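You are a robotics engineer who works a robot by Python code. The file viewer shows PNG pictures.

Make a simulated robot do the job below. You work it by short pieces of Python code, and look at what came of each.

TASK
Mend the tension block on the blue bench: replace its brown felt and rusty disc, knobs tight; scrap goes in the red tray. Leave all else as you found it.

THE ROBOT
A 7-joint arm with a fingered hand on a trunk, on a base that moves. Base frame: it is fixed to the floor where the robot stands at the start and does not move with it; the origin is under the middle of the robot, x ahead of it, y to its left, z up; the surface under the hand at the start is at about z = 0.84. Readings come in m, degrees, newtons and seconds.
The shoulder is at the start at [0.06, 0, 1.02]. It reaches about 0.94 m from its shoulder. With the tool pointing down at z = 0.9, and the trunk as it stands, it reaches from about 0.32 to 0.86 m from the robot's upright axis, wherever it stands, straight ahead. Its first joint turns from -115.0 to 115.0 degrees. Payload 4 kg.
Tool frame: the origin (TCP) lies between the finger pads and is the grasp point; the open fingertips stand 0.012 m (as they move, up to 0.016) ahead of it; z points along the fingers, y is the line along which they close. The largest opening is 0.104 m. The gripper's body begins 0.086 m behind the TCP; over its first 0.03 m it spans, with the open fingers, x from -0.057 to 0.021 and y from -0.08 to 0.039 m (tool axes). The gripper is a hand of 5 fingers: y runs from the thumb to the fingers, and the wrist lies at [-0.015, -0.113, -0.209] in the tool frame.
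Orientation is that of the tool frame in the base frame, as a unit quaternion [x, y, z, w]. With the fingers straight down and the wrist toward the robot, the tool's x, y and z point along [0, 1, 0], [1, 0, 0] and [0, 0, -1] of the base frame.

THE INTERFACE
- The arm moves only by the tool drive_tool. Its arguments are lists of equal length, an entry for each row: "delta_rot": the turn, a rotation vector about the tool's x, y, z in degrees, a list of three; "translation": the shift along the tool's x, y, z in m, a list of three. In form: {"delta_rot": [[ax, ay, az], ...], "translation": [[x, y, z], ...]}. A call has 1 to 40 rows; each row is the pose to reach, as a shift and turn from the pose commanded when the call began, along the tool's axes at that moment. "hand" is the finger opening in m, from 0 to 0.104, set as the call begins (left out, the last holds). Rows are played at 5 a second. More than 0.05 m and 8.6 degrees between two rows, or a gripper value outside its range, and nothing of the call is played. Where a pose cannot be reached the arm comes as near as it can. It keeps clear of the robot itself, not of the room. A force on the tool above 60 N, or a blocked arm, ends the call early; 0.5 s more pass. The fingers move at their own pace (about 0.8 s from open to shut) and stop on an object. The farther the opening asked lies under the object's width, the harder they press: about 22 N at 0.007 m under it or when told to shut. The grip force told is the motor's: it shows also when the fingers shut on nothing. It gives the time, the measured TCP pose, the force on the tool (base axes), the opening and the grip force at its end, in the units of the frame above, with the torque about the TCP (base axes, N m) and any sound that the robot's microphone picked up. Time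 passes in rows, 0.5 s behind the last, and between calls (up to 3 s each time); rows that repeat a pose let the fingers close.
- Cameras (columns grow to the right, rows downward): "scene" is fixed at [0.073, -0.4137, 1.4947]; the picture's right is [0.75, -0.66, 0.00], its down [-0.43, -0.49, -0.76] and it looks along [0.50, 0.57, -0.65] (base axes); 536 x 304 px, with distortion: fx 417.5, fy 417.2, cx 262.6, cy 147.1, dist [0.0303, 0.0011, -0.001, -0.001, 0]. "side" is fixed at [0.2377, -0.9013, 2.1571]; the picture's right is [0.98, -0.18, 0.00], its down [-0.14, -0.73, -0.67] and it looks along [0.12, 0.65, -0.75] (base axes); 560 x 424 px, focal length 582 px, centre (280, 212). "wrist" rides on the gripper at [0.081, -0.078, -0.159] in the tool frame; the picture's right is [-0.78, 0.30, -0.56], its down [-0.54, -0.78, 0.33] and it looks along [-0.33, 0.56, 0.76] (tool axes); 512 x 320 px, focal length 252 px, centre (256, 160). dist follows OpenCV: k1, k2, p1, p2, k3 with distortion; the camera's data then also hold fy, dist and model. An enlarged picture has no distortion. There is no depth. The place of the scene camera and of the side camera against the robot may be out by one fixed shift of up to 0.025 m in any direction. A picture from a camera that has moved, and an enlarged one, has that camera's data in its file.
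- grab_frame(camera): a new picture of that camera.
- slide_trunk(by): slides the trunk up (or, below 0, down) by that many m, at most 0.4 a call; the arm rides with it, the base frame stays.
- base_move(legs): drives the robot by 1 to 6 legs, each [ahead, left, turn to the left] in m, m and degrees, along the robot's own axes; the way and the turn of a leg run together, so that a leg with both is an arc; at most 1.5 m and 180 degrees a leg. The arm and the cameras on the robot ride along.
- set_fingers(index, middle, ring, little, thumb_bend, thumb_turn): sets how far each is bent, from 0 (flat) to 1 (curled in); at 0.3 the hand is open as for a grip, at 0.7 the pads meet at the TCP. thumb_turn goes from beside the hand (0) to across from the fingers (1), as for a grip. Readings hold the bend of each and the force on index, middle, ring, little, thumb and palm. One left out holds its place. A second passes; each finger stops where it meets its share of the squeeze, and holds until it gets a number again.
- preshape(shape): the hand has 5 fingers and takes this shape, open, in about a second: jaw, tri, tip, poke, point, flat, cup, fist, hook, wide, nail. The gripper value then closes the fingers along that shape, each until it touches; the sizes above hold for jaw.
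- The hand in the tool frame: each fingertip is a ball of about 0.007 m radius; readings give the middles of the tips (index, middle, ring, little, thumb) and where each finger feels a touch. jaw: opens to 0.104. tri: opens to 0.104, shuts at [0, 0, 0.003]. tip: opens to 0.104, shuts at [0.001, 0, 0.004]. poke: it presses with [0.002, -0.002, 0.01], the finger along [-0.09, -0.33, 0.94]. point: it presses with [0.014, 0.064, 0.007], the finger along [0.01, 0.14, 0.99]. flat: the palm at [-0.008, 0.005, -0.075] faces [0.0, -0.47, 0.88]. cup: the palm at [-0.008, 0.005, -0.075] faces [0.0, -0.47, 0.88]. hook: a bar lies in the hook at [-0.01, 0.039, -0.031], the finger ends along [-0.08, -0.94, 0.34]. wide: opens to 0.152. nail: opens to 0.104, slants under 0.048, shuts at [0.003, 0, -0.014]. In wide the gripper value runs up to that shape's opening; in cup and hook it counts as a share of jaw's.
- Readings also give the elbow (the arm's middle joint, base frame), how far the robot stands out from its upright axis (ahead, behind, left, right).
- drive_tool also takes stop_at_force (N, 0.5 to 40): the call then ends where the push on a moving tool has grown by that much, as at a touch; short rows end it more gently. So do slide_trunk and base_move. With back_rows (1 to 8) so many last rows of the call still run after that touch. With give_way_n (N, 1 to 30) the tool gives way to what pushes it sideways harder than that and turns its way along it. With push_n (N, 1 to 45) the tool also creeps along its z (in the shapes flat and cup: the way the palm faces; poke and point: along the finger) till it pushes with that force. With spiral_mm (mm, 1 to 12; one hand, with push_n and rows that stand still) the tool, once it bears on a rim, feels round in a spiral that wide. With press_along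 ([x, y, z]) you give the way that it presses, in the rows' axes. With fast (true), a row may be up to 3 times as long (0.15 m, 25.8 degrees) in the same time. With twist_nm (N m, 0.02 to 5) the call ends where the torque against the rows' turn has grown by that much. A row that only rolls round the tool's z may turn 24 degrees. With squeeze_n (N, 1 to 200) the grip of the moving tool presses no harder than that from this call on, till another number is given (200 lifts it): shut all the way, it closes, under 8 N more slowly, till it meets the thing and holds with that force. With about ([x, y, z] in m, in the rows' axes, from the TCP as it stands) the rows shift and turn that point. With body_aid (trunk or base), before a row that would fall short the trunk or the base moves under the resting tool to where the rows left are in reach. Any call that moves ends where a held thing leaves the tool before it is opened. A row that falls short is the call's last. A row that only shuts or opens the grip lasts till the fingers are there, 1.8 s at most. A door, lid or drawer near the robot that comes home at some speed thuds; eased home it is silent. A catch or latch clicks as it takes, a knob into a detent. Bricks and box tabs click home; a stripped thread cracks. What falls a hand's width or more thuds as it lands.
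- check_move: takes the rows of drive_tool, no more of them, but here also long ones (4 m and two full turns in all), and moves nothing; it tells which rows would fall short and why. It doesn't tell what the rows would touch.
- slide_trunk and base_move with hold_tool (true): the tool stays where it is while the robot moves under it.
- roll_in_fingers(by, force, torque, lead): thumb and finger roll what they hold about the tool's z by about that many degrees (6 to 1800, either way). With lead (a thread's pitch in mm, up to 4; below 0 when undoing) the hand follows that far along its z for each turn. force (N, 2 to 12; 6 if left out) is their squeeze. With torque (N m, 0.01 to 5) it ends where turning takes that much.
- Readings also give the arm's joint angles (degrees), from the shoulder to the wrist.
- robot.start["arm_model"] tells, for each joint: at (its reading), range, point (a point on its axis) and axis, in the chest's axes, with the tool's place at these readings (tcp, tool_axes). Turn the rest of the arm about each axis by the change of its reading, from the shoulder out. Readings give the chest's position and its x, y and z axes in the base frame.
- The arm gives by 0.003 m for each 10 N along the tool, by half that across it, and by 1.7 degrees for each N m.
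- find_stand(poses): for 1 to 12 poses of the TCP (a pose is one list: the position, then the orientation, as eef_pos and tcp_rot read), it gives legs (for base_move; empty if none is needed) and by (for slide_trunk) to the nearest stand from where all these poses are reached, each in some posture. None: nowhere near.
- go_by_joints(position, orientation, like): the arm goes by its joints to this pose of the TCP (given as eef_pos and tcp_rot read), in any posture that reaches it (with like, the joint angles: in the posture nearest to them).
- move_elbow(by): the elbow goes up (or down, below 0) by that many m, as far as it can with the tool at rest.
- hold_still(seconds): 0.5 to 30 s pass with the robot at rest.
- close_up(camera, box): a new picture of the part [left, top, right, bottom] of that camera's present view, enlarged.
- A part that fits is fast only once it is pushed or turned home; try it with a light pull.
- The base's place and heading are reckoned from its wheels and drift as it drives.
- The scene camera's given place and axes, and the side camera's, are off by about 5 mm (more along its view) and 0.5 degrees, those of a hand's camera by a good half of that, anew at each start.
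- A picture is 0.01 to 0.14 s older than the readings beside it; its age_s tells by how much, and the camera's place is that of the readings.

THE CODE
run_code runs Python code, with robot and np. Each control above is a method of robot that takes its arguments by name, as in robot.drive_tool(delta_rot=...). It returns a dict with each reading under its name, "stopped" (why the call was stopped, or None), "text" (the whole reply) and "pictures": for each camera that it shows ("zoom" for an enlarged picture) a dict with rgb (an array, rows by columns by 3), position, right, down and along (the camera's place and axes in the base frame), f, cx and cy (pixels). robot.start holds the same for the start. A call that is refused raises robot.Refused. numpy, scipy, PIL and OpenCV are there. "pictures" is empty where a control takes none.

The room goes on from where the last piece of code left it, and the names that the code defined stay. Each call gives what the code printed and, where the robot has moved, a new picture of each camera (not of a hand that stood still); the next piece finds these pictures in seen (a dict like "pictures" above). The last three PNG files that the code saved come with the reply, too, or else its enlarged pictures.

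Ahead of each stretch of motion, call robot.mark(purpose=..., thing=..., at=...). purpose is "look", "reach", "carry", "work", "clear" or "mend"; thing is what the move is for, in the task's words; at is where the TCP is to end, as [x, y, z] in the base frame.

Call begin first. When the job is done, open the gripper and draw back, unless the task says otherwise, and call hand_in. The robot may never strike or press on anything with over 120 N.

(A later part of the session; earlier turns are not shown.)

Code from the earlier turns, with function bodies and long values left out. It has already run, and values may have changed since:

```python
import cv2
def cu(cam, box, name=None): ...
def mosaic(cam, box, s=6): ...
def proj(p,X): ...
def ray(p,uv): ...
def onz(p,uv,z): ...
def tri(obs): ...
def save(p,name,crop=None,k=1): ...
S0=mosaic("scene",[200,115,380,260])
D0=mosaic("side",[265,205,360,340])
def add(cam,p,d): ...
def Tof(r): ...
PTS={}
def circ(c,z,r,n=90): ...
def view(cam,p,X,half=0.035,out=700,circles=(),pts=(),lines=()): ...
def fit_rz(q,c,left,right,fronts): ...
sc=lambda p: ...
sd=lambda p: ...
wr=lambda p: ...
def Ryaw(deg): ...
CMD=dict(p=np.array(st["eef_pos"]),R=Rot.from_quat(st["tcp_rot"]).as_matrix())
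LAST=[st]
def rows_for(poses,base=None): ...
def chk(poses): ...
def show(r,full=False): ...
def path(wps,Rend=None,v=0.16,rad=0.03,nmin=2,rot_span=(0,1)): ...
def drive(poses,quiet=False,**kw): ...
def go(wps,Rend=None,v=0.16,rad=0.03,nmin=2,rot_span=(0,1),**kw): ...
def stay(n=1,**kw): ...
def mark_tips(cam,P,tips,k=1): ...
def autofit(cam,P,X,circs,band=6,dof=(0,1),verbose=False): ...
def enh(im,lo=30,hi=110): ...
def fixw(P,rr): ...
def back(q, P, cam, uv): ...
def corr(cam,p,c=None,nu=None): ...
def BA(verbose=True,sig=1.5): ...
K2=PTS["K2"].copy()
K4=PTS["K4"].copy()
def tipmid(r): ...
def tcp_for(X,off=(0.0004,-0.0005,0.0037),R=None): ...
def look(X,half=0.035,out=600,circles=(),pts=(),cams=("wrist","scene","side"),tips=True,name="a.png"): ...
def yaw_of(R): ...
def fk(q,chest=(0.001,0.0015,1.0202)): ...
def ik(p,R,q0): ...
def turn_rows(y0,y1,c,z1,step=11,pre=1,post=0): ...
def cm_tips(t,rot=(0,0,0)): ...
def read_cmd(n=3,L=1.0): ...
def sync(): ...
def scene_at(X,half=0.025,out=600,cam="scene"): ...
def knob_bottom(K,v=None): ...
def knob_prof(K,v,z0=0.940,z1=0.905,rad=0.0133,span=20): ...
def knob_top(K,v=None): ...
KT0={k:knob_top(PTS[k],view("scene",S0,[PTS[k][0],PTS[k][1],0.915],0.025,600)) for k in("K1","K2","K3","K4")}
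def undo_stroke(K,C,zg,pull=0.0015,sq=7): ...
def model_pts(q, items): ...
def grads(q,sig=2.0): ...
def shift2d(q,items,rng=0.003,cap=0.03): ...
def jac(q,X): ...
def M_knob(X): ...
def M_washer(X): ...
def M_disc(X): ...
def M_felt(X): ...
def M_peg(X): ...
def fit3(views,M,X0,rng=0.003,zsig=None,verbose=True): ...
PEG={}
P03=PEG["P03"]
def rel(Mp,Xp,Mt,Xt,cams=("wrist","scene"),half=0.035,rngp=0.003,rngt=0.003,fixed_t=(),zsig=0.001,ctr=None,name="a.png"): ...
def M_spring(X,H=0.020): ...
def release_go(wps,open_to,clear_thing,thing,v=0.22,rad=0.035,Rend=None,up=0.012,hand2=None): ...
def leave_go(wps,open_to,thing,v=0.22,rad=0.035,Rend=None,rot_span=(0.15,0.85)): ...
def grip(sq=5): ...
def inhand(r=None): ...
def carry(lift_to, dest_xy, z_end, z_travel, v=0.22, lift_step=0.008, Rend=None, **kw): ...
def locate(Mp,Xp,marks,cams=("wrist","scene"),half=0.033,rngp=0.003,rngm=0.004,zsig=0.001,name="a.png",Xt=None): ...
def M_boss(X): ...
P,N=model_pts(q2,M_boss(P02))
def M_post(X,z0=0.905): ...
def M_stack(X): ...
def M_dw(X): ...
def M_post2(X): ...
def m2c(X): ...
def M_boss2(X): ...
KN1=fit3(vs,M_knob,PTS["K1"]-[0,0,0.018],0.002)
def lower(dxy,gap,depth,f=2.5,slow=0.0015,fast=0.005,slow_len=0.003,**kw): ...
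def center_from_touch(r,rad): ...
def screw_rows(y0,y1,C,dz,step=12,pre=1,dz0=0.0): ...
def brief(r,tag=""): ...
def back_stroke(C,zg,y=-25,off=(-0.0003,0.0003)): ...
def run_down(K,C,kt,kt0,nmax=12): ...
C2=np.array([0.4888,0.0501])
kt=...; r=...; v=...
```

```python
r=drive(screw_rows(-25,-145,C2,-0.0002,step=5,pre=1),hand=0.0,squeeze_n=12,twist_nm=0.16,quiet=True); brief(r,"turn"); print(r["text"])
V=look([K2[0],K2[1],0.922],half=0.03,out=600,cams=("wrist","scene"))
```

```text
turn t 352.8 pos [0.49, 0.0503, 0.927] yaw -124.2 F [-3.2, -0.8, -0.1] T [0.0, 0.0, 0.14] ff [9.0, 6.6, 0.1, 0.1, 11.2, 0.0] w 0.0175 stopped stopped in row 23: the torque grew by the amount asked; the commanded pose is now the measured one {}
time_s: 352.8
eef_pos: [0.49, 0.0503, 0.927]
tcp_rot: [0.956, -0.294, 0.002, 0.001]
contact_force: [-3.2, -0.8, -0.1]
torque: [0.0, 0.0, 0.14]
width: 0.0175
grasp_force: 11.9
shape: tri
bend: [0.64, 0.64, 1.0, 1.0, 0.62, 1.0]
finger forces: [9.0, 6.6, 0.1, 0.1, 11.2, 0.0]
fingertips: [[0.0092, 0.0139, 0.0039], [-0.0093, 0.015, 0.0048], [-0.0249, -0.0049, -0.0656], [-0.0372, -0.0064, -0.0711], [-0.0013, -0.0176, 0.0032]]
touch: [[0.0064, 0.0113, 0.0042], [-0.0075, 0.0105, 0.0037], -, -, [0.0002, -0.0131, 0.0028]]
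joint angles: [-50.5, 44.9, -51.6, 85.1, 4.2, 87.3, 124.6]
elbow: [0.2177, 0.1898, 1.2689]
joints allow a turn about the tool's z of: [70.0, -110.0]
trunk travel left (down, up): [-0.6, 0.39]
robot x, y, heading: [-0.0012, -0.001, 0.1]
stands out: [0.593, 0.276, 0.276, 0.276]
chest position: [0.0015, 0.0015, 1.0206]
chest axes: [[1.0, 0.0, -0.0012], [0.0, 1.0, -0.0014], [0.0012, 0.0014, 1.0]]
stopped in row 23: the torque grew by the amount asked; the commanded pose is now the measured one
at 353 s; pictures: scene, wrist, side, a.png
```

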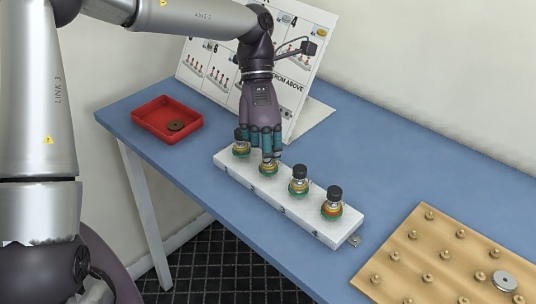

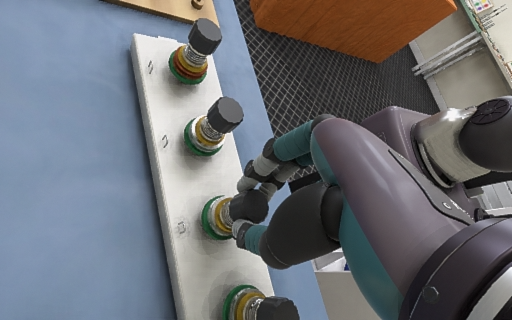

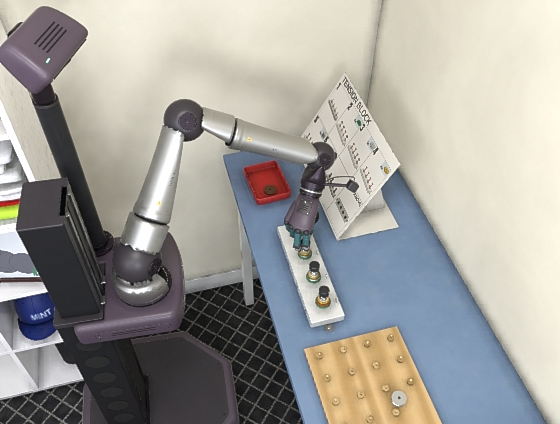

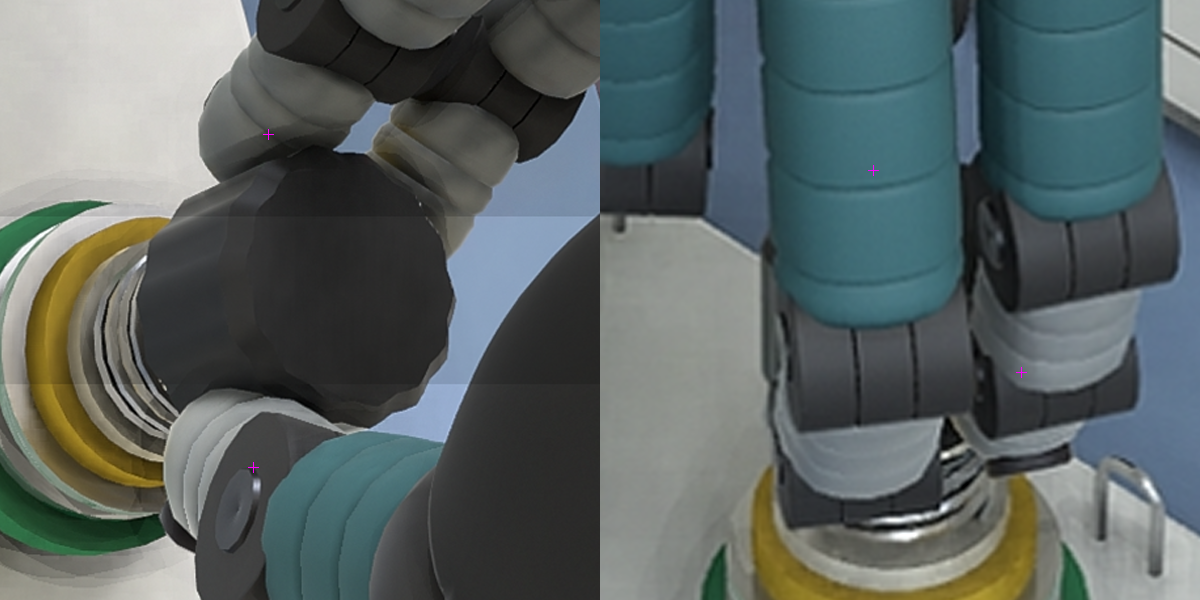

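```python
sync()
vs=[view("scene",S0,PTS["K4"]-[0,0,0.01],0.03,500),view("side",D0,PTS["K4"]-[0,0,0.01],0.03,500)]
KN4=fit3(vs,M_knob,PTS["K4"]-[0,0,0.018],0.002)
vs=[view("scene",S0,PTS["K2"]-[0,0,0.01],0.03,500),view("side",D0,PTS["K2"]-[0,0,0.01],0.03,500)]
KN2=fit3(vs,M_knob,PTS["K2"]-[0,0,0.018],0.002)
vs=[view("scene",S0,PTS["K3"]-[0,0,0.01],0.03,500),view("side",D0,PTS["K3"]-[0,0,0.01],0.03,500)]
KN3=fit3(vs,M_knob,PTS["K3"]-[0,0,0.018],0.002)
print(KN1,KN2,KN3,KN4)
C4=m2c(KN4)+(C2-KN2[:2]); print("C4",C4)
c=CMD["p"].copy()
print(chk([(c+[0,0,0.04],CMD["R"]),(np.r_[C4,0.966],Ryaw(-160)),(np.r_[C4,0.926],Ryaw(-160))]+[(np.r_[C4,0.926],Ryaw(y)) for y in range(-150,-39,10)]))
q=np.array(LAST[0]["joint angles"])
for p_,y in [(c+[0,0,0.04],-124),(np.r_[C4,0.966],-160)]+[(np.r_[C4,0.926],y) for y in range(-160,-19,20)]:
    q=ik(p_,Ryaw(y),q); print(y,q.round(0))
```

```text
fit [ 0.5025 -0.1096  0.9123] scores [0.91, 0.85] resid mm [-0.14 -0.3  -0.    0.33]
   fit [0.4894 0.0515 0.9126] scores [0.87, 0.88] resid mm [-0.22 -0.3   0.08  0.36]
   fit [ 0.4959 -0.029   0.9125] scores [0.91, 0.87] resid mm [-0.18 -0.31  0.04  0.36]
[0.48268819 0.13184106 0.91288508] [0.48935919 0.05154313 0.91255554] [ 0.49588996 -0.02900784  0.91251588] [ 0.50250854 -0.10960392  0.91230384]
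C4 [ 0.50115133 -0.10928001]
every row is in reach
fingertips at the last pose, as now bent (base frame): [[0.518, -0.111, 0.922], [0.507, -0.126, 0.922], [0.481, -0.125, 0.991], [0.473, -0.134, 0.997], [0.487, -0.098, 0.923]]
-124 [-51.  42. -53.  82.   2.  92. 123.]
-160 [-24.  50. -56.  72.  12. 103. 130.]
-160 [-24.  53. -55.  74.  14.  98. 131.]
-140 [-30.  48. -54.  81.   6.  87. 119.]
-120 [-35.  43. -53.  89.  -2.  74. 108.]
-100 [-38.  37. -52.  98. -10.  60.  98.]
-80 [-40.  30. -51. 106. -18.  45.  87.]
-60 [-38.  23. -48. 112. -25.  32.  74.]
-40 [-27.  17. -39. 117. -25.  19.  52.]
-20 [  5.  12. -11. 118.  -5.  13.  10.]
at 353 s; pictures: scene, wrist, side
```

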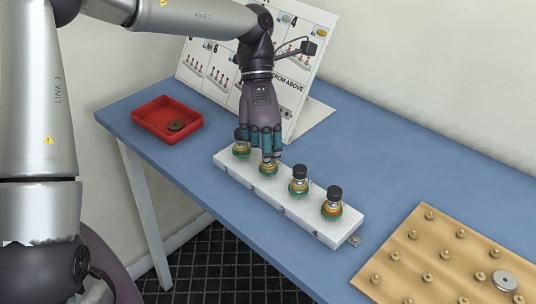

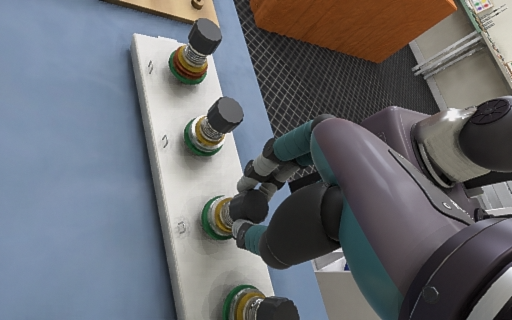

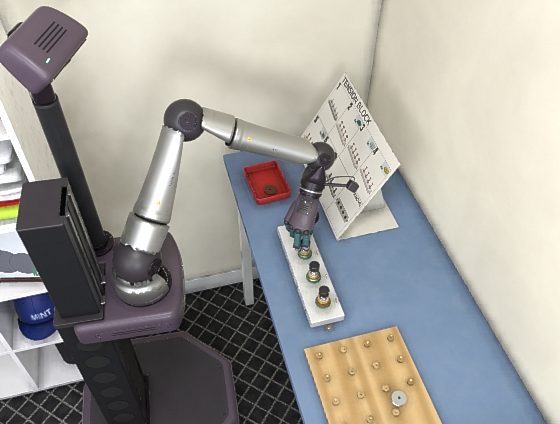

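```python
YA,YB=-165,-45
def tcp_xy(C,y,off=(-0.0003,0.0003)): return np.asarray(C)-(Ryaw(y)@np.array([off[0],off[1],0]))[:2]
g=np.r_[tcp_xy(C4,YA),0.9262]
robot.mark(purpose="reach",thing="knob of post 4",at=g.tolist())
r=drive([(c,CMD["R"])]+path([[c[0],c[1],0.975],[g[0],g[1],0.975],g],Ryaw(YA),0.16,0.025,rot_span=(0.15,0.85)),hand=0.040)
v=scene_at([K2[0],K2[1],0.915]); kt=knob_top(K2,v); print("   knob 2 above its old height, mm",round((kt-KT0["K2"])*1000,2))
save(np.hstack([view("scene",S0,[K2[0],K2[1],0.9],0.04,600)["rgb"],scene_at([K2[0],K2[1],0.9],0.04,600)["rgb"]]),"b.png")
V=look([K4[0],K4[1],0.922],half=0.035,out=600,circles=[(KN4,0.9288,0.0134)])
```

```text
t 356.9 pos [0.5003, -0.1101, 0.9246] cmd [ 0.5015 -0.1095  0.9262] rot err [-0.07 -0.09  0.11] F [0.8, -0.1, -0.9] T [-0.02, -0.01, -0.01] w 0.0399 gf 0.0 ff [0.1, 0.0, 0.0, 0.0, 0.0, 0.0] stopped: None
   joints allow a turn about the tool's z of : [50.0, -140.0]
   tips [0.0093, 0.0278, 0.0039] [-0.0091, 0.0283, 0.0043] [0.0, -0.0277, 0.0038] | chest axes: [[1.0, 0.0, -0.0019], [0.0, 1.0, -0.0008], [0.0019, 0.0008, 1.0]]
   knob 2 above its old height, mm -0.15
at 357 s; pictures: scene, wrist, side, b.png, a.png
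```

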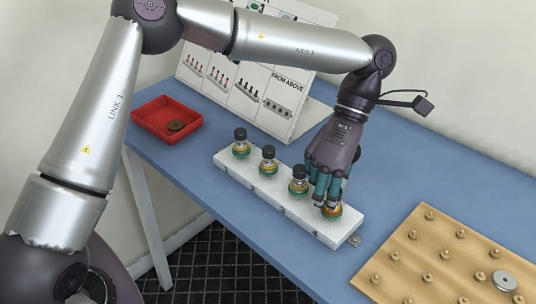

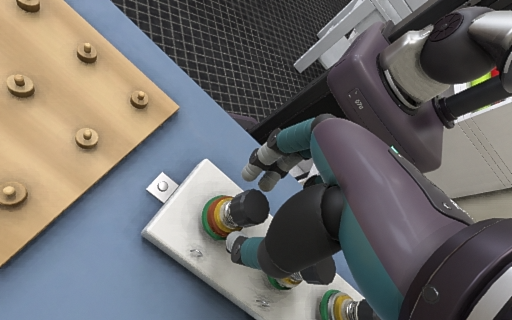

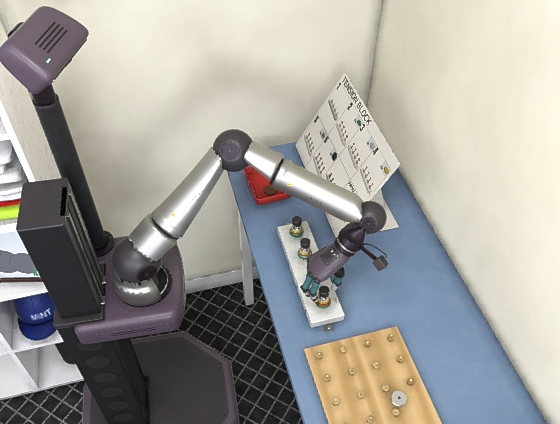

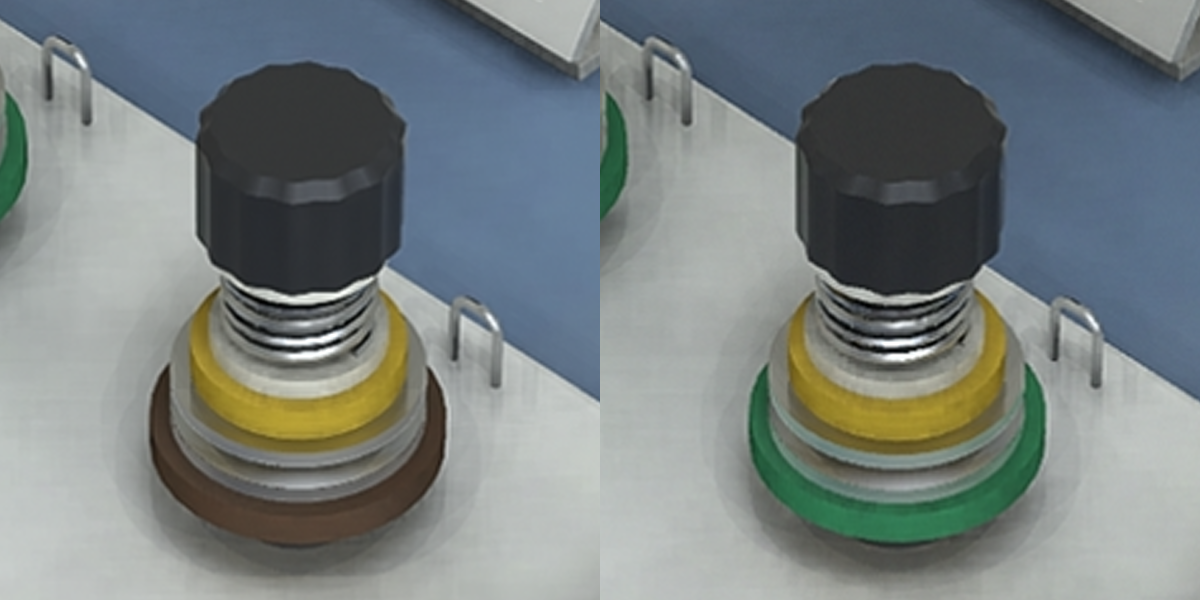

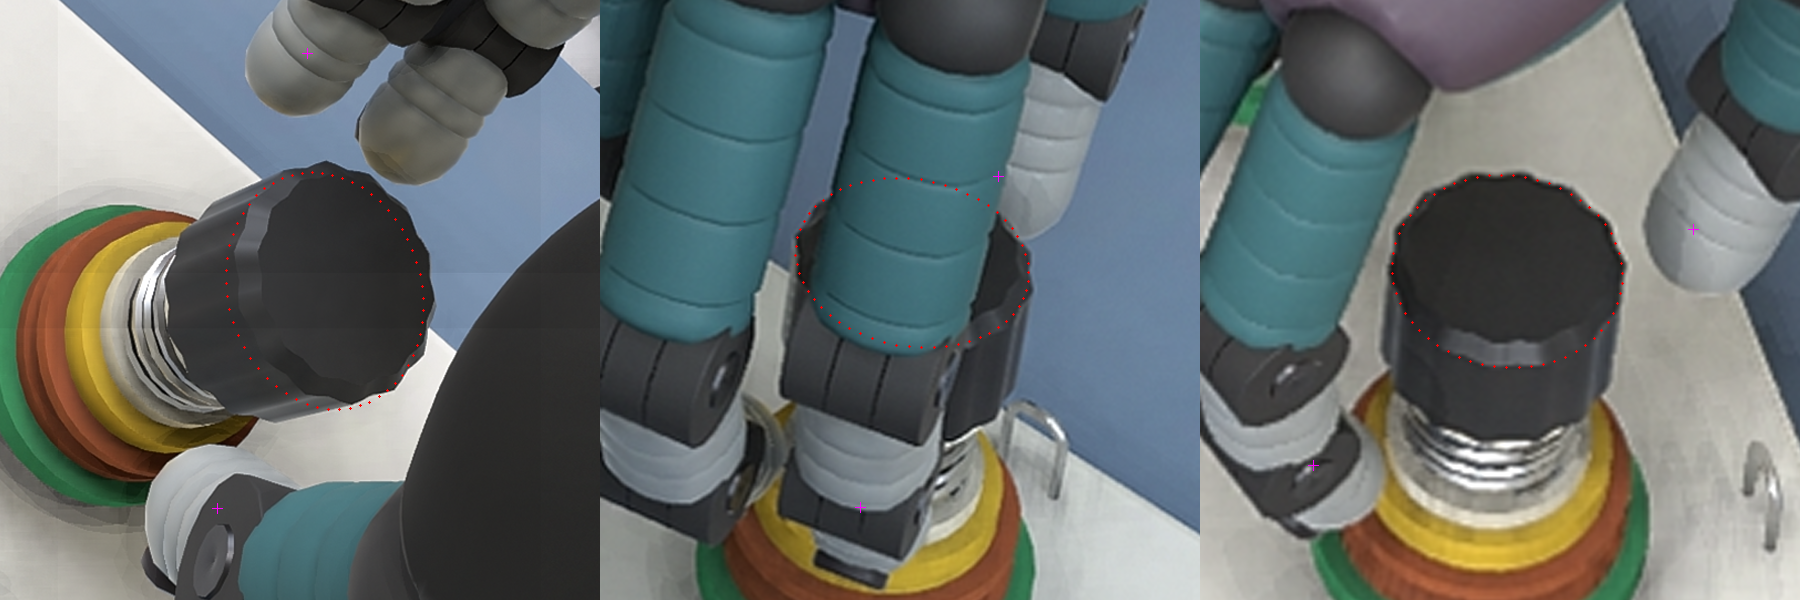

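```python
robot.mark(purpose="work",thing="knob of post 4",at=[C4[0],C4[1],0.931])
r=drive(screw_rows(YA,YB,C4,0.00033,step=10,pre=1),hand=0.0,squeeze_n=11,twist_nm=0.14,quiet=True); brief(r,"turn"); print(r["joint angles"])
v=scene_at([K4[0],K4[1],0.915]); kt=knob_top(K4,v); print("   knob 4 above tight, mm",round((kt-KT0["K4"])*1000,2)); save(v,"a.png")
```

```text
turn t 361.1 pos [0.5022, -0.1079, 0.9254] yaw -44.5 F [3.7, -2.5, -0.2] T [-0.05, 0.0, -0.04] ff [6.2, 6.2, 0.0, 0.0, 8.1, 0.0] w 0.0181 stopped None {}
[-33.1, 18.4, -45.4, 116.2, -23.9, 21.9, 57.2]
   knob 4 above tight, mm 0.4
at 361 s; pictures: scene, wrist, side, a.png
```

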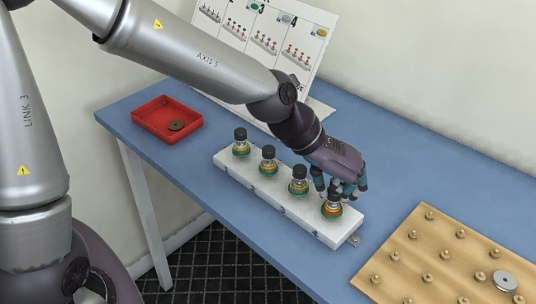

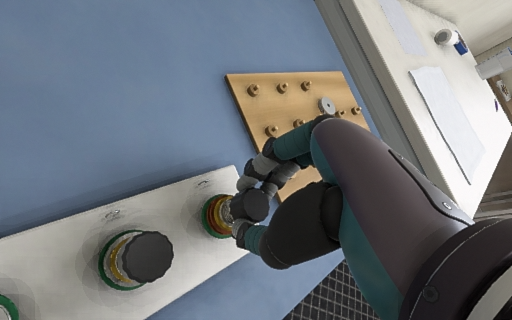

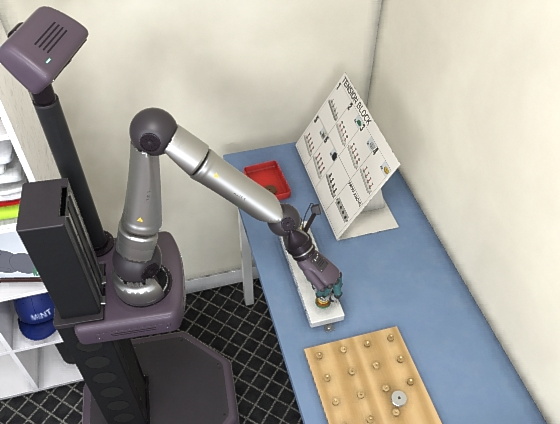

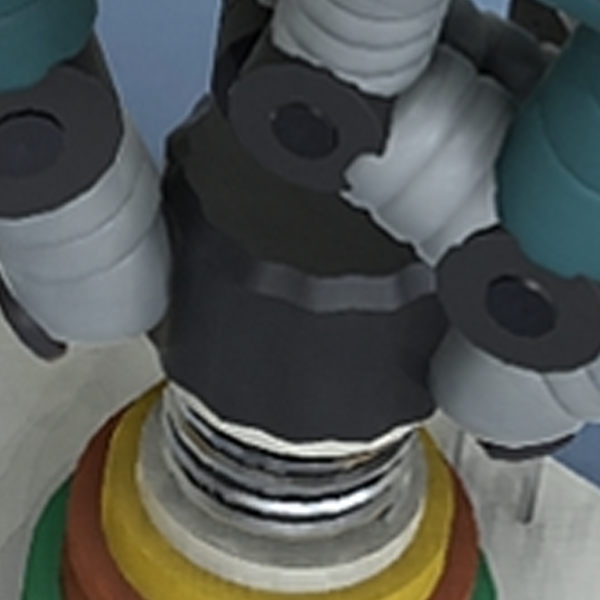

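```python
C4=C4+[0.0009,0.0]
for i in range(11):
    back_stroke(C4,0.9258+(kt-KT0["K4"]),y=YA)
    r=drive(screw_rows(YA,YB,C4,0.00035,step=12,pre=1),hand=0.0,squeeze_n=7,quiet=True); brief(r,"turn")
    v=scene_at([K4[0],K4[1],0.915]); k2=knob_top(K4,v); print("   knob 4 above tight, mm",round((k2-KT0["K4"])*1000,2)); save(v,"a.png")
    bad=r["stopped"] or not(0.0001<k2-kt<0.0007); kt=k2
    if bad or kt-KT0["K4"]>0.0038: break
```

```text
turn t 368.8 pos [0.5038, -0.1096, 0.9259] yaw -45.2 F [0.3, -0.4, -0.3] T [-0.01, -0.01, -0.02] ff [3.1, 2.2, 0.1, 0.0, 4.1, 0.0] w 0.0182 stopped None {}
   knob 4 above tight, mm 0.75
turn t 376.2 pos [0.5013, -0.1101, 0.9268] yaw -45.1 F [1.7, -0.5, 0.9] T [-0.02, -0.03, -0.03] ff [4.3, 3.5, 0.0, 0.1, 5.6, 0.0] w 0.0207 stopped None {}
   knob 4 above tight, mm 1.05
turn t 383.6 pos [0.5025, -0.1086, 0.928] yaw -45.1 F [0.4, 0.8, 0.8] T [0.02, -0.03, -0.03] ff [2.2, 2.6, 0.0, 0.0, 4.4, 0.0] w 0.0225 stopped None {}
   knob 4 above tight, mm 1.35
turn t 390.8 pos [0.5027, -0.1087, 0.9272] yaw -45.0 F [1.0, 2.0, -0.3] T [-0.04, 0.0, 0.01] ff [3.3, 2.8, 0.0, 0.1, 6.1, 0.0] w 0.0191 stopped None {}
   knob 4 above tight, mm 1.6
turn t 398.1 pos [0.5037, -0.1096, 0.927] yaw -45.0 F [-0.8, -0.4, -0.2] T [0.0, -0.03, -0.02] ff [3.4, 3.4, 0.1, 0.2, 5.9, 0.0] w 0.0182 stopped None {}
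   knob 4 above tight, mm 2.05
turn t 405.2 pos [0.5017, -0.109, 0.9281] yaw -45.0 F [1.7, 1.2, 0.5] T [0.02, -0.03, 0.02] ff [4.8, 3.3, 0.1, 0.0, 6.2, 0.1] w 0.0188 stopped None {}
   knob 4 above tight, mm 2.3
turn t 412.8 pos [0.5023, -0.107, 0.928] yaw -45.0 F [1.5, 1.0, -0.5] T [0.0, 0.01, -0.01] ff [4.1, 2.7, 0.1, 0.0, 6.0, 0.1] w 0.0204 stopped None {}
   knob 4 above tight, mm 2.7
turn t 420.2 pos [0.5025, -0.1092, 0.9288] yaw -45.0 F [-0.1, -0.1, -0.5] T [-0.05, -0.02, 0.01] ff [3.6, 4.2, 0.1, 0.1, 6.9, 0.0] w 0.0191 stopped None {}
   knob 4 above tight, mm 3.0
turn t 427.6 pos [0.5017, -0.1093, 0.9302] yaw -45.0 F [2.1, -1.3, 0.1] T [-0.03, -0.05, -0.01] ff [4.3, 5.2, 0.0, 0.0, 5.3, 0.0] w 0.0196 stopped None {}
   knob 4 above tight, mm 3.35
turn t 434.9 pos [0.5028, -0.1096, 0.9286] yaw -44.6 F [1.2, -1.9, 0.7] T [-0.01, 0.01, 0.01] ff [4.0, 4.9, 0.1, 0.1, 5.5, 0.1] w 0.0204 stopped None {}
   knob 4 above tight, mm 3.65
turn t 441.8 pos [0.5022, -0.108, 0.9292] yaw -44.8 F [3.0, -1.6, 0.2] T [-0.03, -0.04, -0.04] ff [3.3, 4.6, 0.0, 0.1, 4.8, 0.0] w 0.0195 stopped None {}
   knob 4 above tight, mm 3.95
at 442 s; pictures: scene, wrist, side, a.png
```

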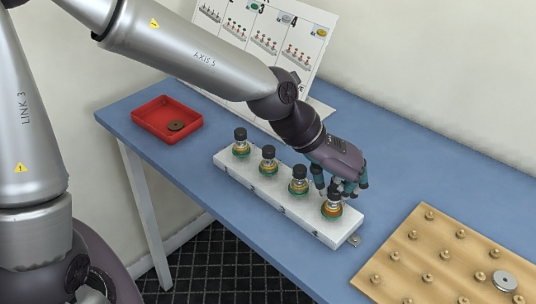

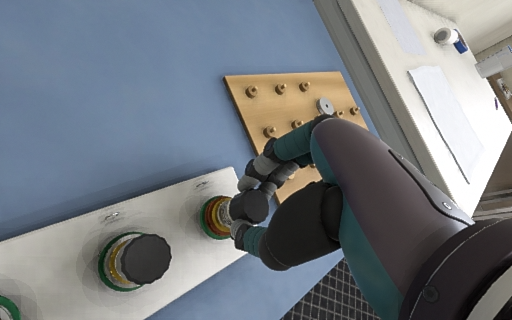

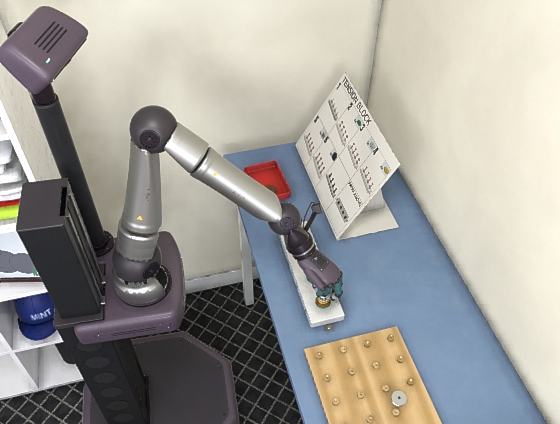

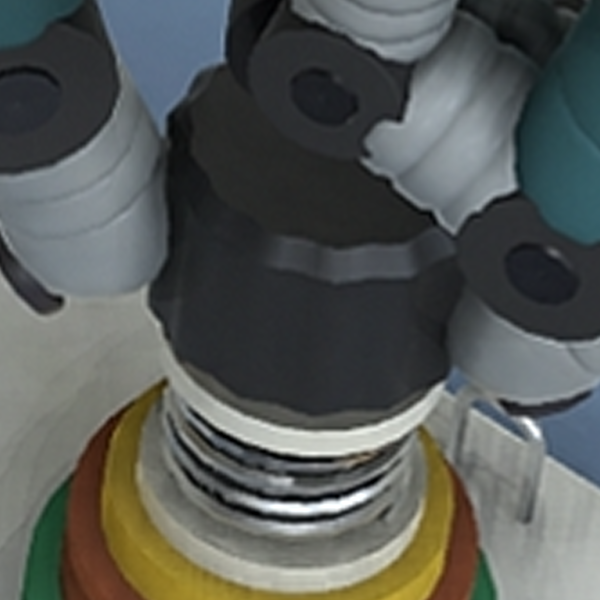

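```python
back_stroke(C4,0.9298,y=-150)
rows=screw_rows(-150,YB,C4,0.0003,step=12,pre=1); pe=rows[-1][0]+[0,0,0.002]
rows[-1]=(rows[-1][0]+[0,0,0.001],rows[-1][1]); rows+=[(pe,Ryaw(YB))]*2
r=drive(rows,hand=0.0,squeeze_n=7)
v=scene_at([K4[0],K4[1],0.915]); k2=knob_top(K4,v); print("   knob 4 above tight, mm",round((k2-KT0["K4"])*1000,2)); save(v,"a.png"); print(center_from_touch(r,0.0128))
```

```text
t 448.9 pos [0.5018, -0.1103, 0.9319] cmd [ 0.5021 -0.1089  0.9321] rot err [-0.26  0.02  0.03] F [0.6, 0.3, 1.5] T [-0.02, 0.0, -0.02] w 0.0188 gf 5.2 ff [1.9, 2.4, 0.0, 0.0, 4.2, 0.0] stopped: None
   touch : [[0.0078, 0.0101, 0.004], [-0.0078, 0.0111, 0.0034], None, None, [-0.0021, -0.0136, 0.0031]]
   joints allow a turn about the tool's z of : [170.0, -20.0]
   tips [0.0091, 0.0164, 0.0033] [-0.0081, 0.0174, 0.0043] [0.0002, -0.0192, 0.0034] | chest axes: [[1.0, -0.0001, -0.0011], [0.0001, 1.0, -0.0007], [0.0011, 0.0007, 1.0]]
   knob 4 above tight, mm 4.5
[-0.00071617 -0.00010392]
at 449 s; pictures: scene, wrist, side, a.png
```

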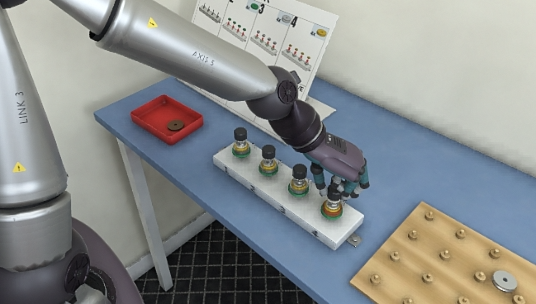

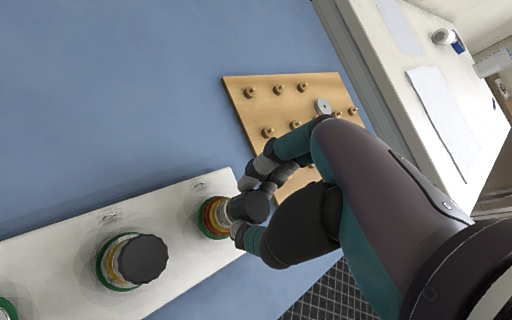

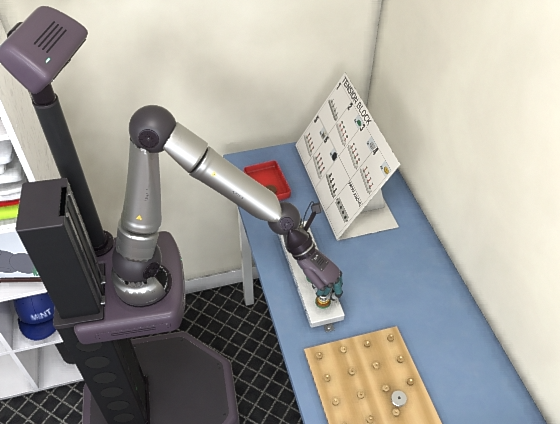

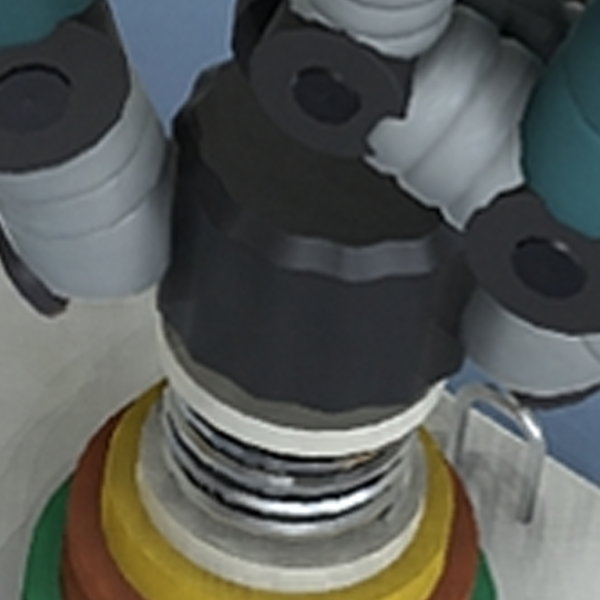

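```python
POST4=np.array([KN4[0]-0.0003,KN4[1]-0.0004,0.9202])
RB=Ryaw(YB); c=CMD["p"].copy()
robot.mark(purpose="carry",thing="knob of post 4",at=[0.6485,-0.2263,0.8668])
r=drive([(c+[0,0,z],RB) for z in (0.0015,0.0035,0.006,0.009)],stop_at_force=3)
V=look([K4[0],K4[1],0.928],half=0.035,out=600,circles=[(KN4,0.9288,0.0134)],cams=("wrist","scene"))
```

```text
t 450.1 pos [0.5024, -0.1085, 0.9394] cmd [ 0.5021 -0.1089  0.9411] rot err [-0.36 -0.03  0.03] F [-0.8, -0.4, 0.3] T [-0.01, 0.0, -0.01] w 0.019 gf 5.0 ff [2.0, 2.4, 0.1, 0.0, 4.1, 0.0] stopped: None
   touch : [[0.0071, 0.0098, 0.0047], [-0.0082, 0.0119, 0.0047], None, None, [-0.002, -0.0141, 0.003]]
   joints allow a turn about the tool's z of : [160.0, -20.0]
   tips [0.0084, 0.0148, 0.0033] [-0.0088, 0.0163, 0.0045] [-0.0001, -0.0201, 0.003] | chest axes: [[1.0, 0.0, -0.001], [0.0, 1.0, -0.0007], [0.001, 0.0007, 1.0]]
at 450 s; pictures: scene, wrist, side, a.png
```

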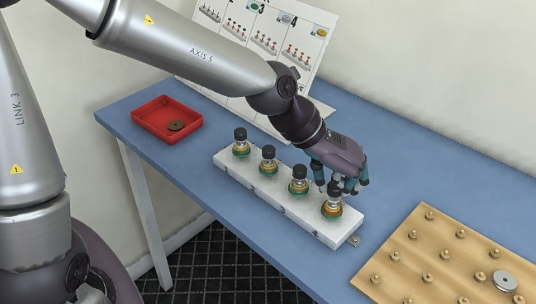

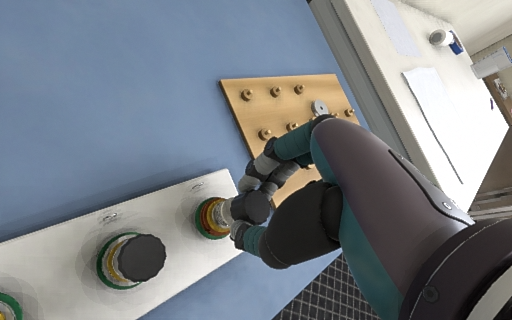

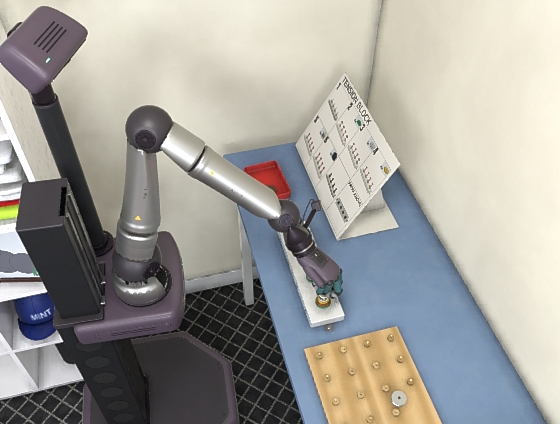

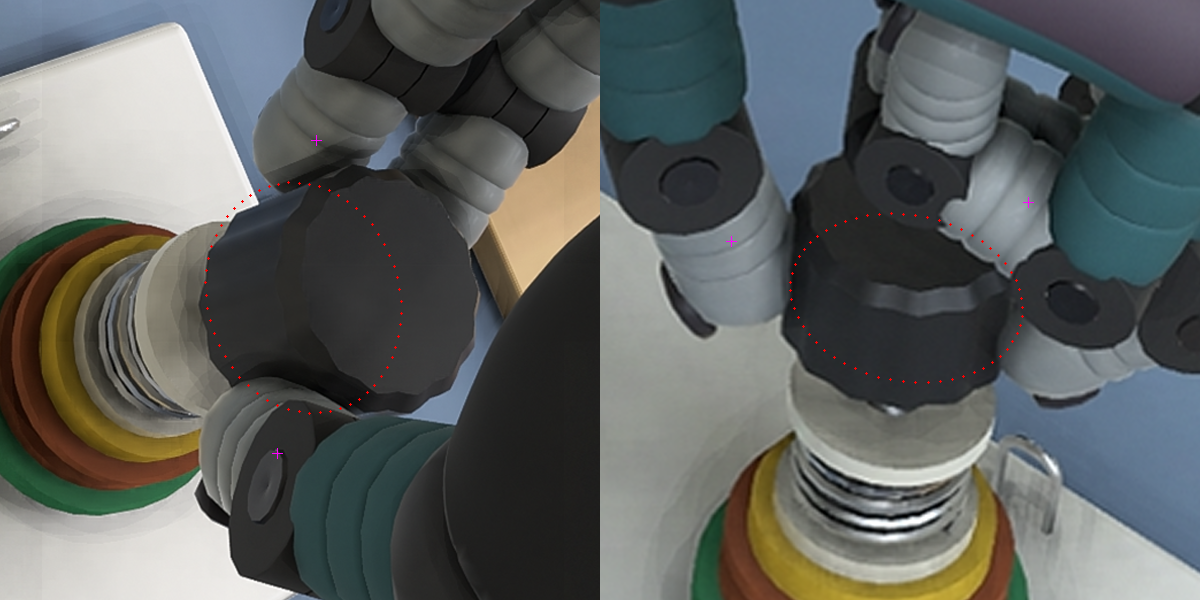

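```python
PEGC={"P03":np.array([0.6481,-0.2267]),"P02":np.array([0.5850,-0.2322]),"P01":np.array([0.5239,-0.2364])}
d=PEGC["P03"]-(RB@np.array([-0.0008,-0.0012,0]))[:2]; c=CMD["p"].copy()
r=go([[c[0],c[1],0.965],[d[0],d[1],0.945],[d[0],d[1],0.8835]],v=0.18,rad=0.035)
X,V=locate(M_knob,[P03[0],P03[1],0.868],[(M_peg,PEG["P02"],0.022),(M_peg,PEG["P01"],0.022)],Xt=P03,rngp=0.004,name=None)
q=V["wrist"]; P,N=model_pts(q,M_boss(P03))
for u in P: cv2.circle(q["rgb"],(int(u[0]),int(u[1])),1,(0,255,255),-1)
save(np.hstack([V["wrist"]["rgb"],V["scene"]["rgb"]]),"a.png")
```

```text
t 453.2 pos [0.6499, -0.2268, 0.8819] cmd [ 0.6495 -0.227   0.8835] rot err [-0.26  0.02  0.03] F [-0.2, 0.2, -0.2] T [-0.02, -0.01, 0.02] w 0.0198 gf 4.6 ff [1.9, 2.8, 0.0, 0.0, 4.5, 0.1] stopped: None
   touch : [[0.0071, 0.0109, 0.0038], [-0.008, 0.0114, 0.004], None, None, [-0.0015, -0.0134, 0.0031]]
   joints allow a turn about the tool's z of : [100.0, -130.0]
   tips [0.0085, 0.0146, 0.0039] [-0.0093, 0.0171, 0.0049] [-0.0003, -0.0192, 0.0029] | chest axes: [[1.0, 0.0, -0.0018], [0.0, 1.0, -0.0002], [0.0018, 0.0002, 1.0]]
   mark [ 0.5872 -0.2349  0.86  ] [-4.11  1.32] 0.69
Traceback (most recent call last):
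  File "code79", line 5, in <module>
    X,V=locate(M_knob,[P03[0],P03[1],0.868],[(M_peg,PEG["P02"],0.022),(M_peg,PEG["P01"],0.022)],Xt=P03,rngp=0.004,name=None)
        ~~~~~~^^^^^^^^^^^^^^^^^^^^^^^^^^^^^^^^^^^^^^^^^^^^^^^^^^^^^^^^^^^^^^^^^^^^^^^^^^^^^^^^^^^^^^^^^^^^^^^^^^^^^^^^^^^^^^
  File "code39", line 5, in locate
    q=look(np.array(Xm)+[0,0,0.0],hf,320,cams=("wrist",),tips=False,name=None)["wrist"]
      ~~~~^^^^^^^^^^^^^^^^^^^^^^^^^^^^^^^^^^^^^^^^^^^^^^^^^^^^^^^^^^^^^^^^^^^^
  File "code20", line 18, in look
    P=mosaic(cam,box,6)
  File "code6", line 13, in mosaic
    acc=np.zeros((oh,ow,3),np.float32); wt=np.zeros((oh,ow),np.float32)
ValueError: negative dimensions are not allowed
at 453 s; pictures: scene, wrist, side, 738_zoom.png, 739_zoom.png
```

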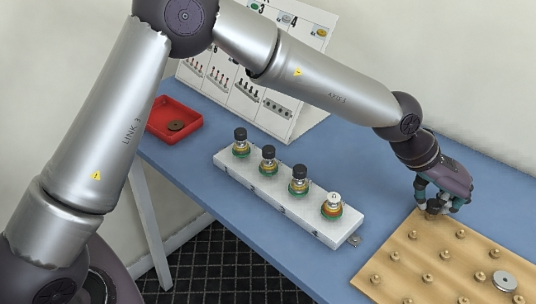

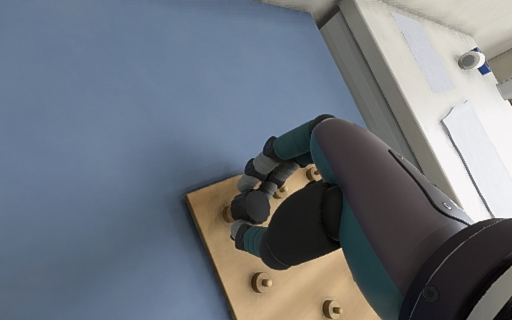

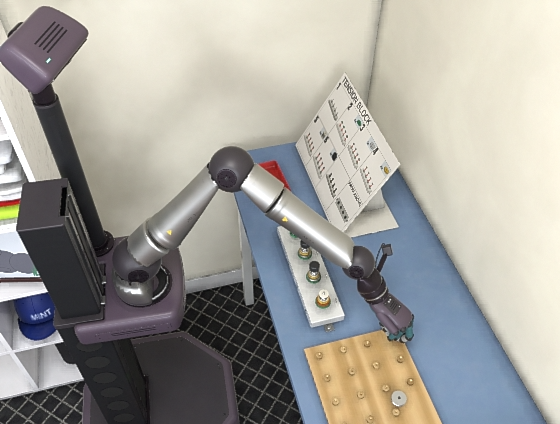

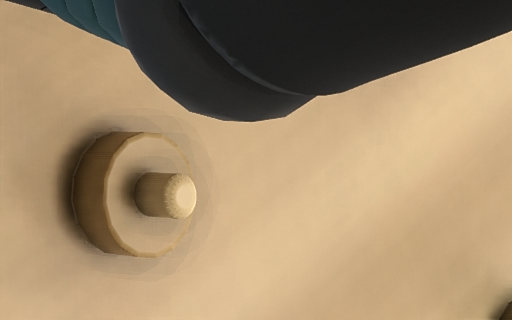

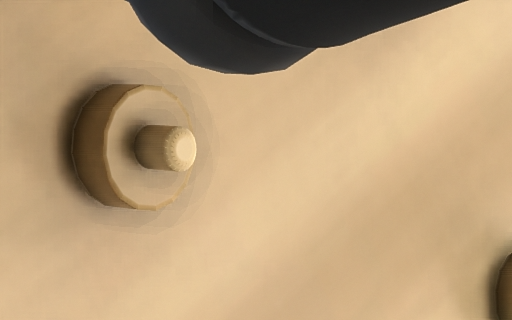

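```python
def with_boss(V,Pg,name="a.png"):
    for cam in ("wrist",):
        q=V[cam]; P,N=model_pts(q,M_boss(Pg))
        for u in P: cv2.circle(q["rgb"],(int(u[0]),int(u[1])),1,(0,255,255),-1)
    save(np.hstack([V["wrist"]["rgb"],V["scene"]["rgb"]]),name)
X,V=locate(M_knob,[P03[0],P03[1],0.868],[(M_peg,PEG["P02"],0.022),(M_peg,PEG["P12"],0.02)],Xt=P03,rngp=0.004,rngm=0.006,name="b.png")
with_boss(V,P03)
```

```text
mark [ 0.5872 -0.2349  0.86  ] [-4.1   1.33] 0.69
   mark [ 0.5921 -0.2954  0.8599] [2.65 4.81] 0.15
   world minus map, as the wrist sees it, mm [0.08 7.57 6.53] resid [ 2.56  2.41 -2.54 -2.4 ]
   fit [ 0.6485 -0.23    0.8697] scores [0.54, 0.54] resid mm [ 0.1  -0.26 -0.26  0.14  0.33]
   minus target mm [-1.12  0.06  9.72]
at 453 s; pictures: b.png, a.png
```

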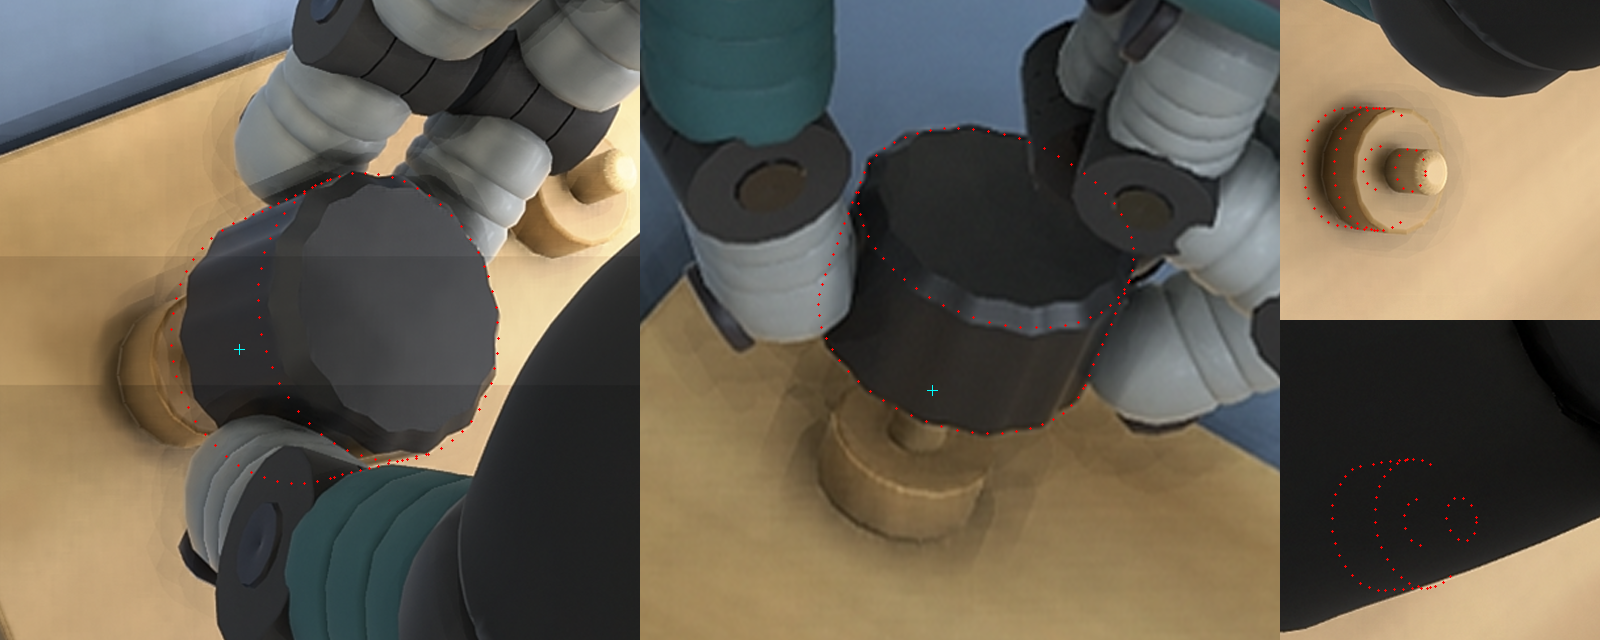

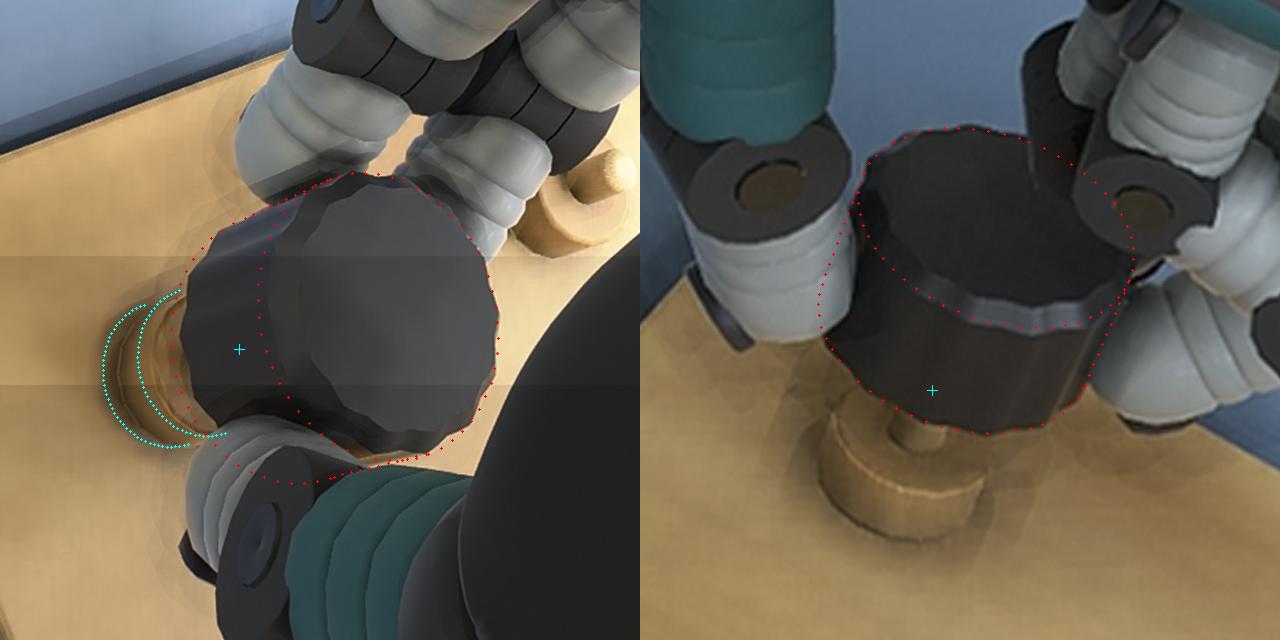

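```python
def grads(q,sig=1.3):
    if "G" not in q:
        im=np.log(q["raw"].astype(np.float32)+25); im=cv2.GaussianBlur(im,(0,0),sig)-cv2.GaussianBlur(im,(0,0),sig*3.5)
        q["G"]=(cv2.Sobel(im,cv2.CV_32F,1,0)/8,cv2.Sobel(im,cv2.CV_32F,0,1)/8)
    return q["G"]
def M_bossw(X): x,y,z=X; return [(x,y,z-0.0072,0.0078,"front"),(x,y,z-0.0152,0.0078,"front")]
def locate2(Mp,Xp,Xt,Mt=M_bossw,dw0=(-0.0014,0.003,0.0013),half=0.033,rngp=0.004,rngt=0.003,zsig=0.001):
    Xp=np.asarray(Xp,float); V=look(Xp+[0,0,0.0],half,640,cams=("wrist","scene"),tips=False,name=None); q=V["wrist"]
    q["position"]=q["position"]-np.array(dw0)
    s,val,ppm=shift2d(q,Mt(Xt),rngt,cap=0.012); J=jac(q,Xt)/ppm; dw=np.linalg.pinv(J)@(s/ppm)
    print("   target shift",(s/ppm*1000).round(2),round(val,2)); q["position"]=q["position"]-dw
    X=fit3([V["wrist"],V["scene"]],Mp,Xp,rngp,zsig=zsig); print("   minus target mm",((X-Xt)*1000).round(2))
    save(np.hstack([V["wrist"]["rgb"],V["scene"]["rgb"]]),"a.png"); return X,V
X,V=locate2(M_knob,[P03[0],P03[1],0.869],P03)
```

```text
target shift [-0.11 -0.62] 0.75
   fit [ 0.6493 -0.2299  0.8689] scores [0.6, 0.42] resid mm [-0.12  0.21  0.22 -0.07 -0.02]
   minus target mm [-0.27  0.1   8.98]
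at 453 s; pictures: a.png
```

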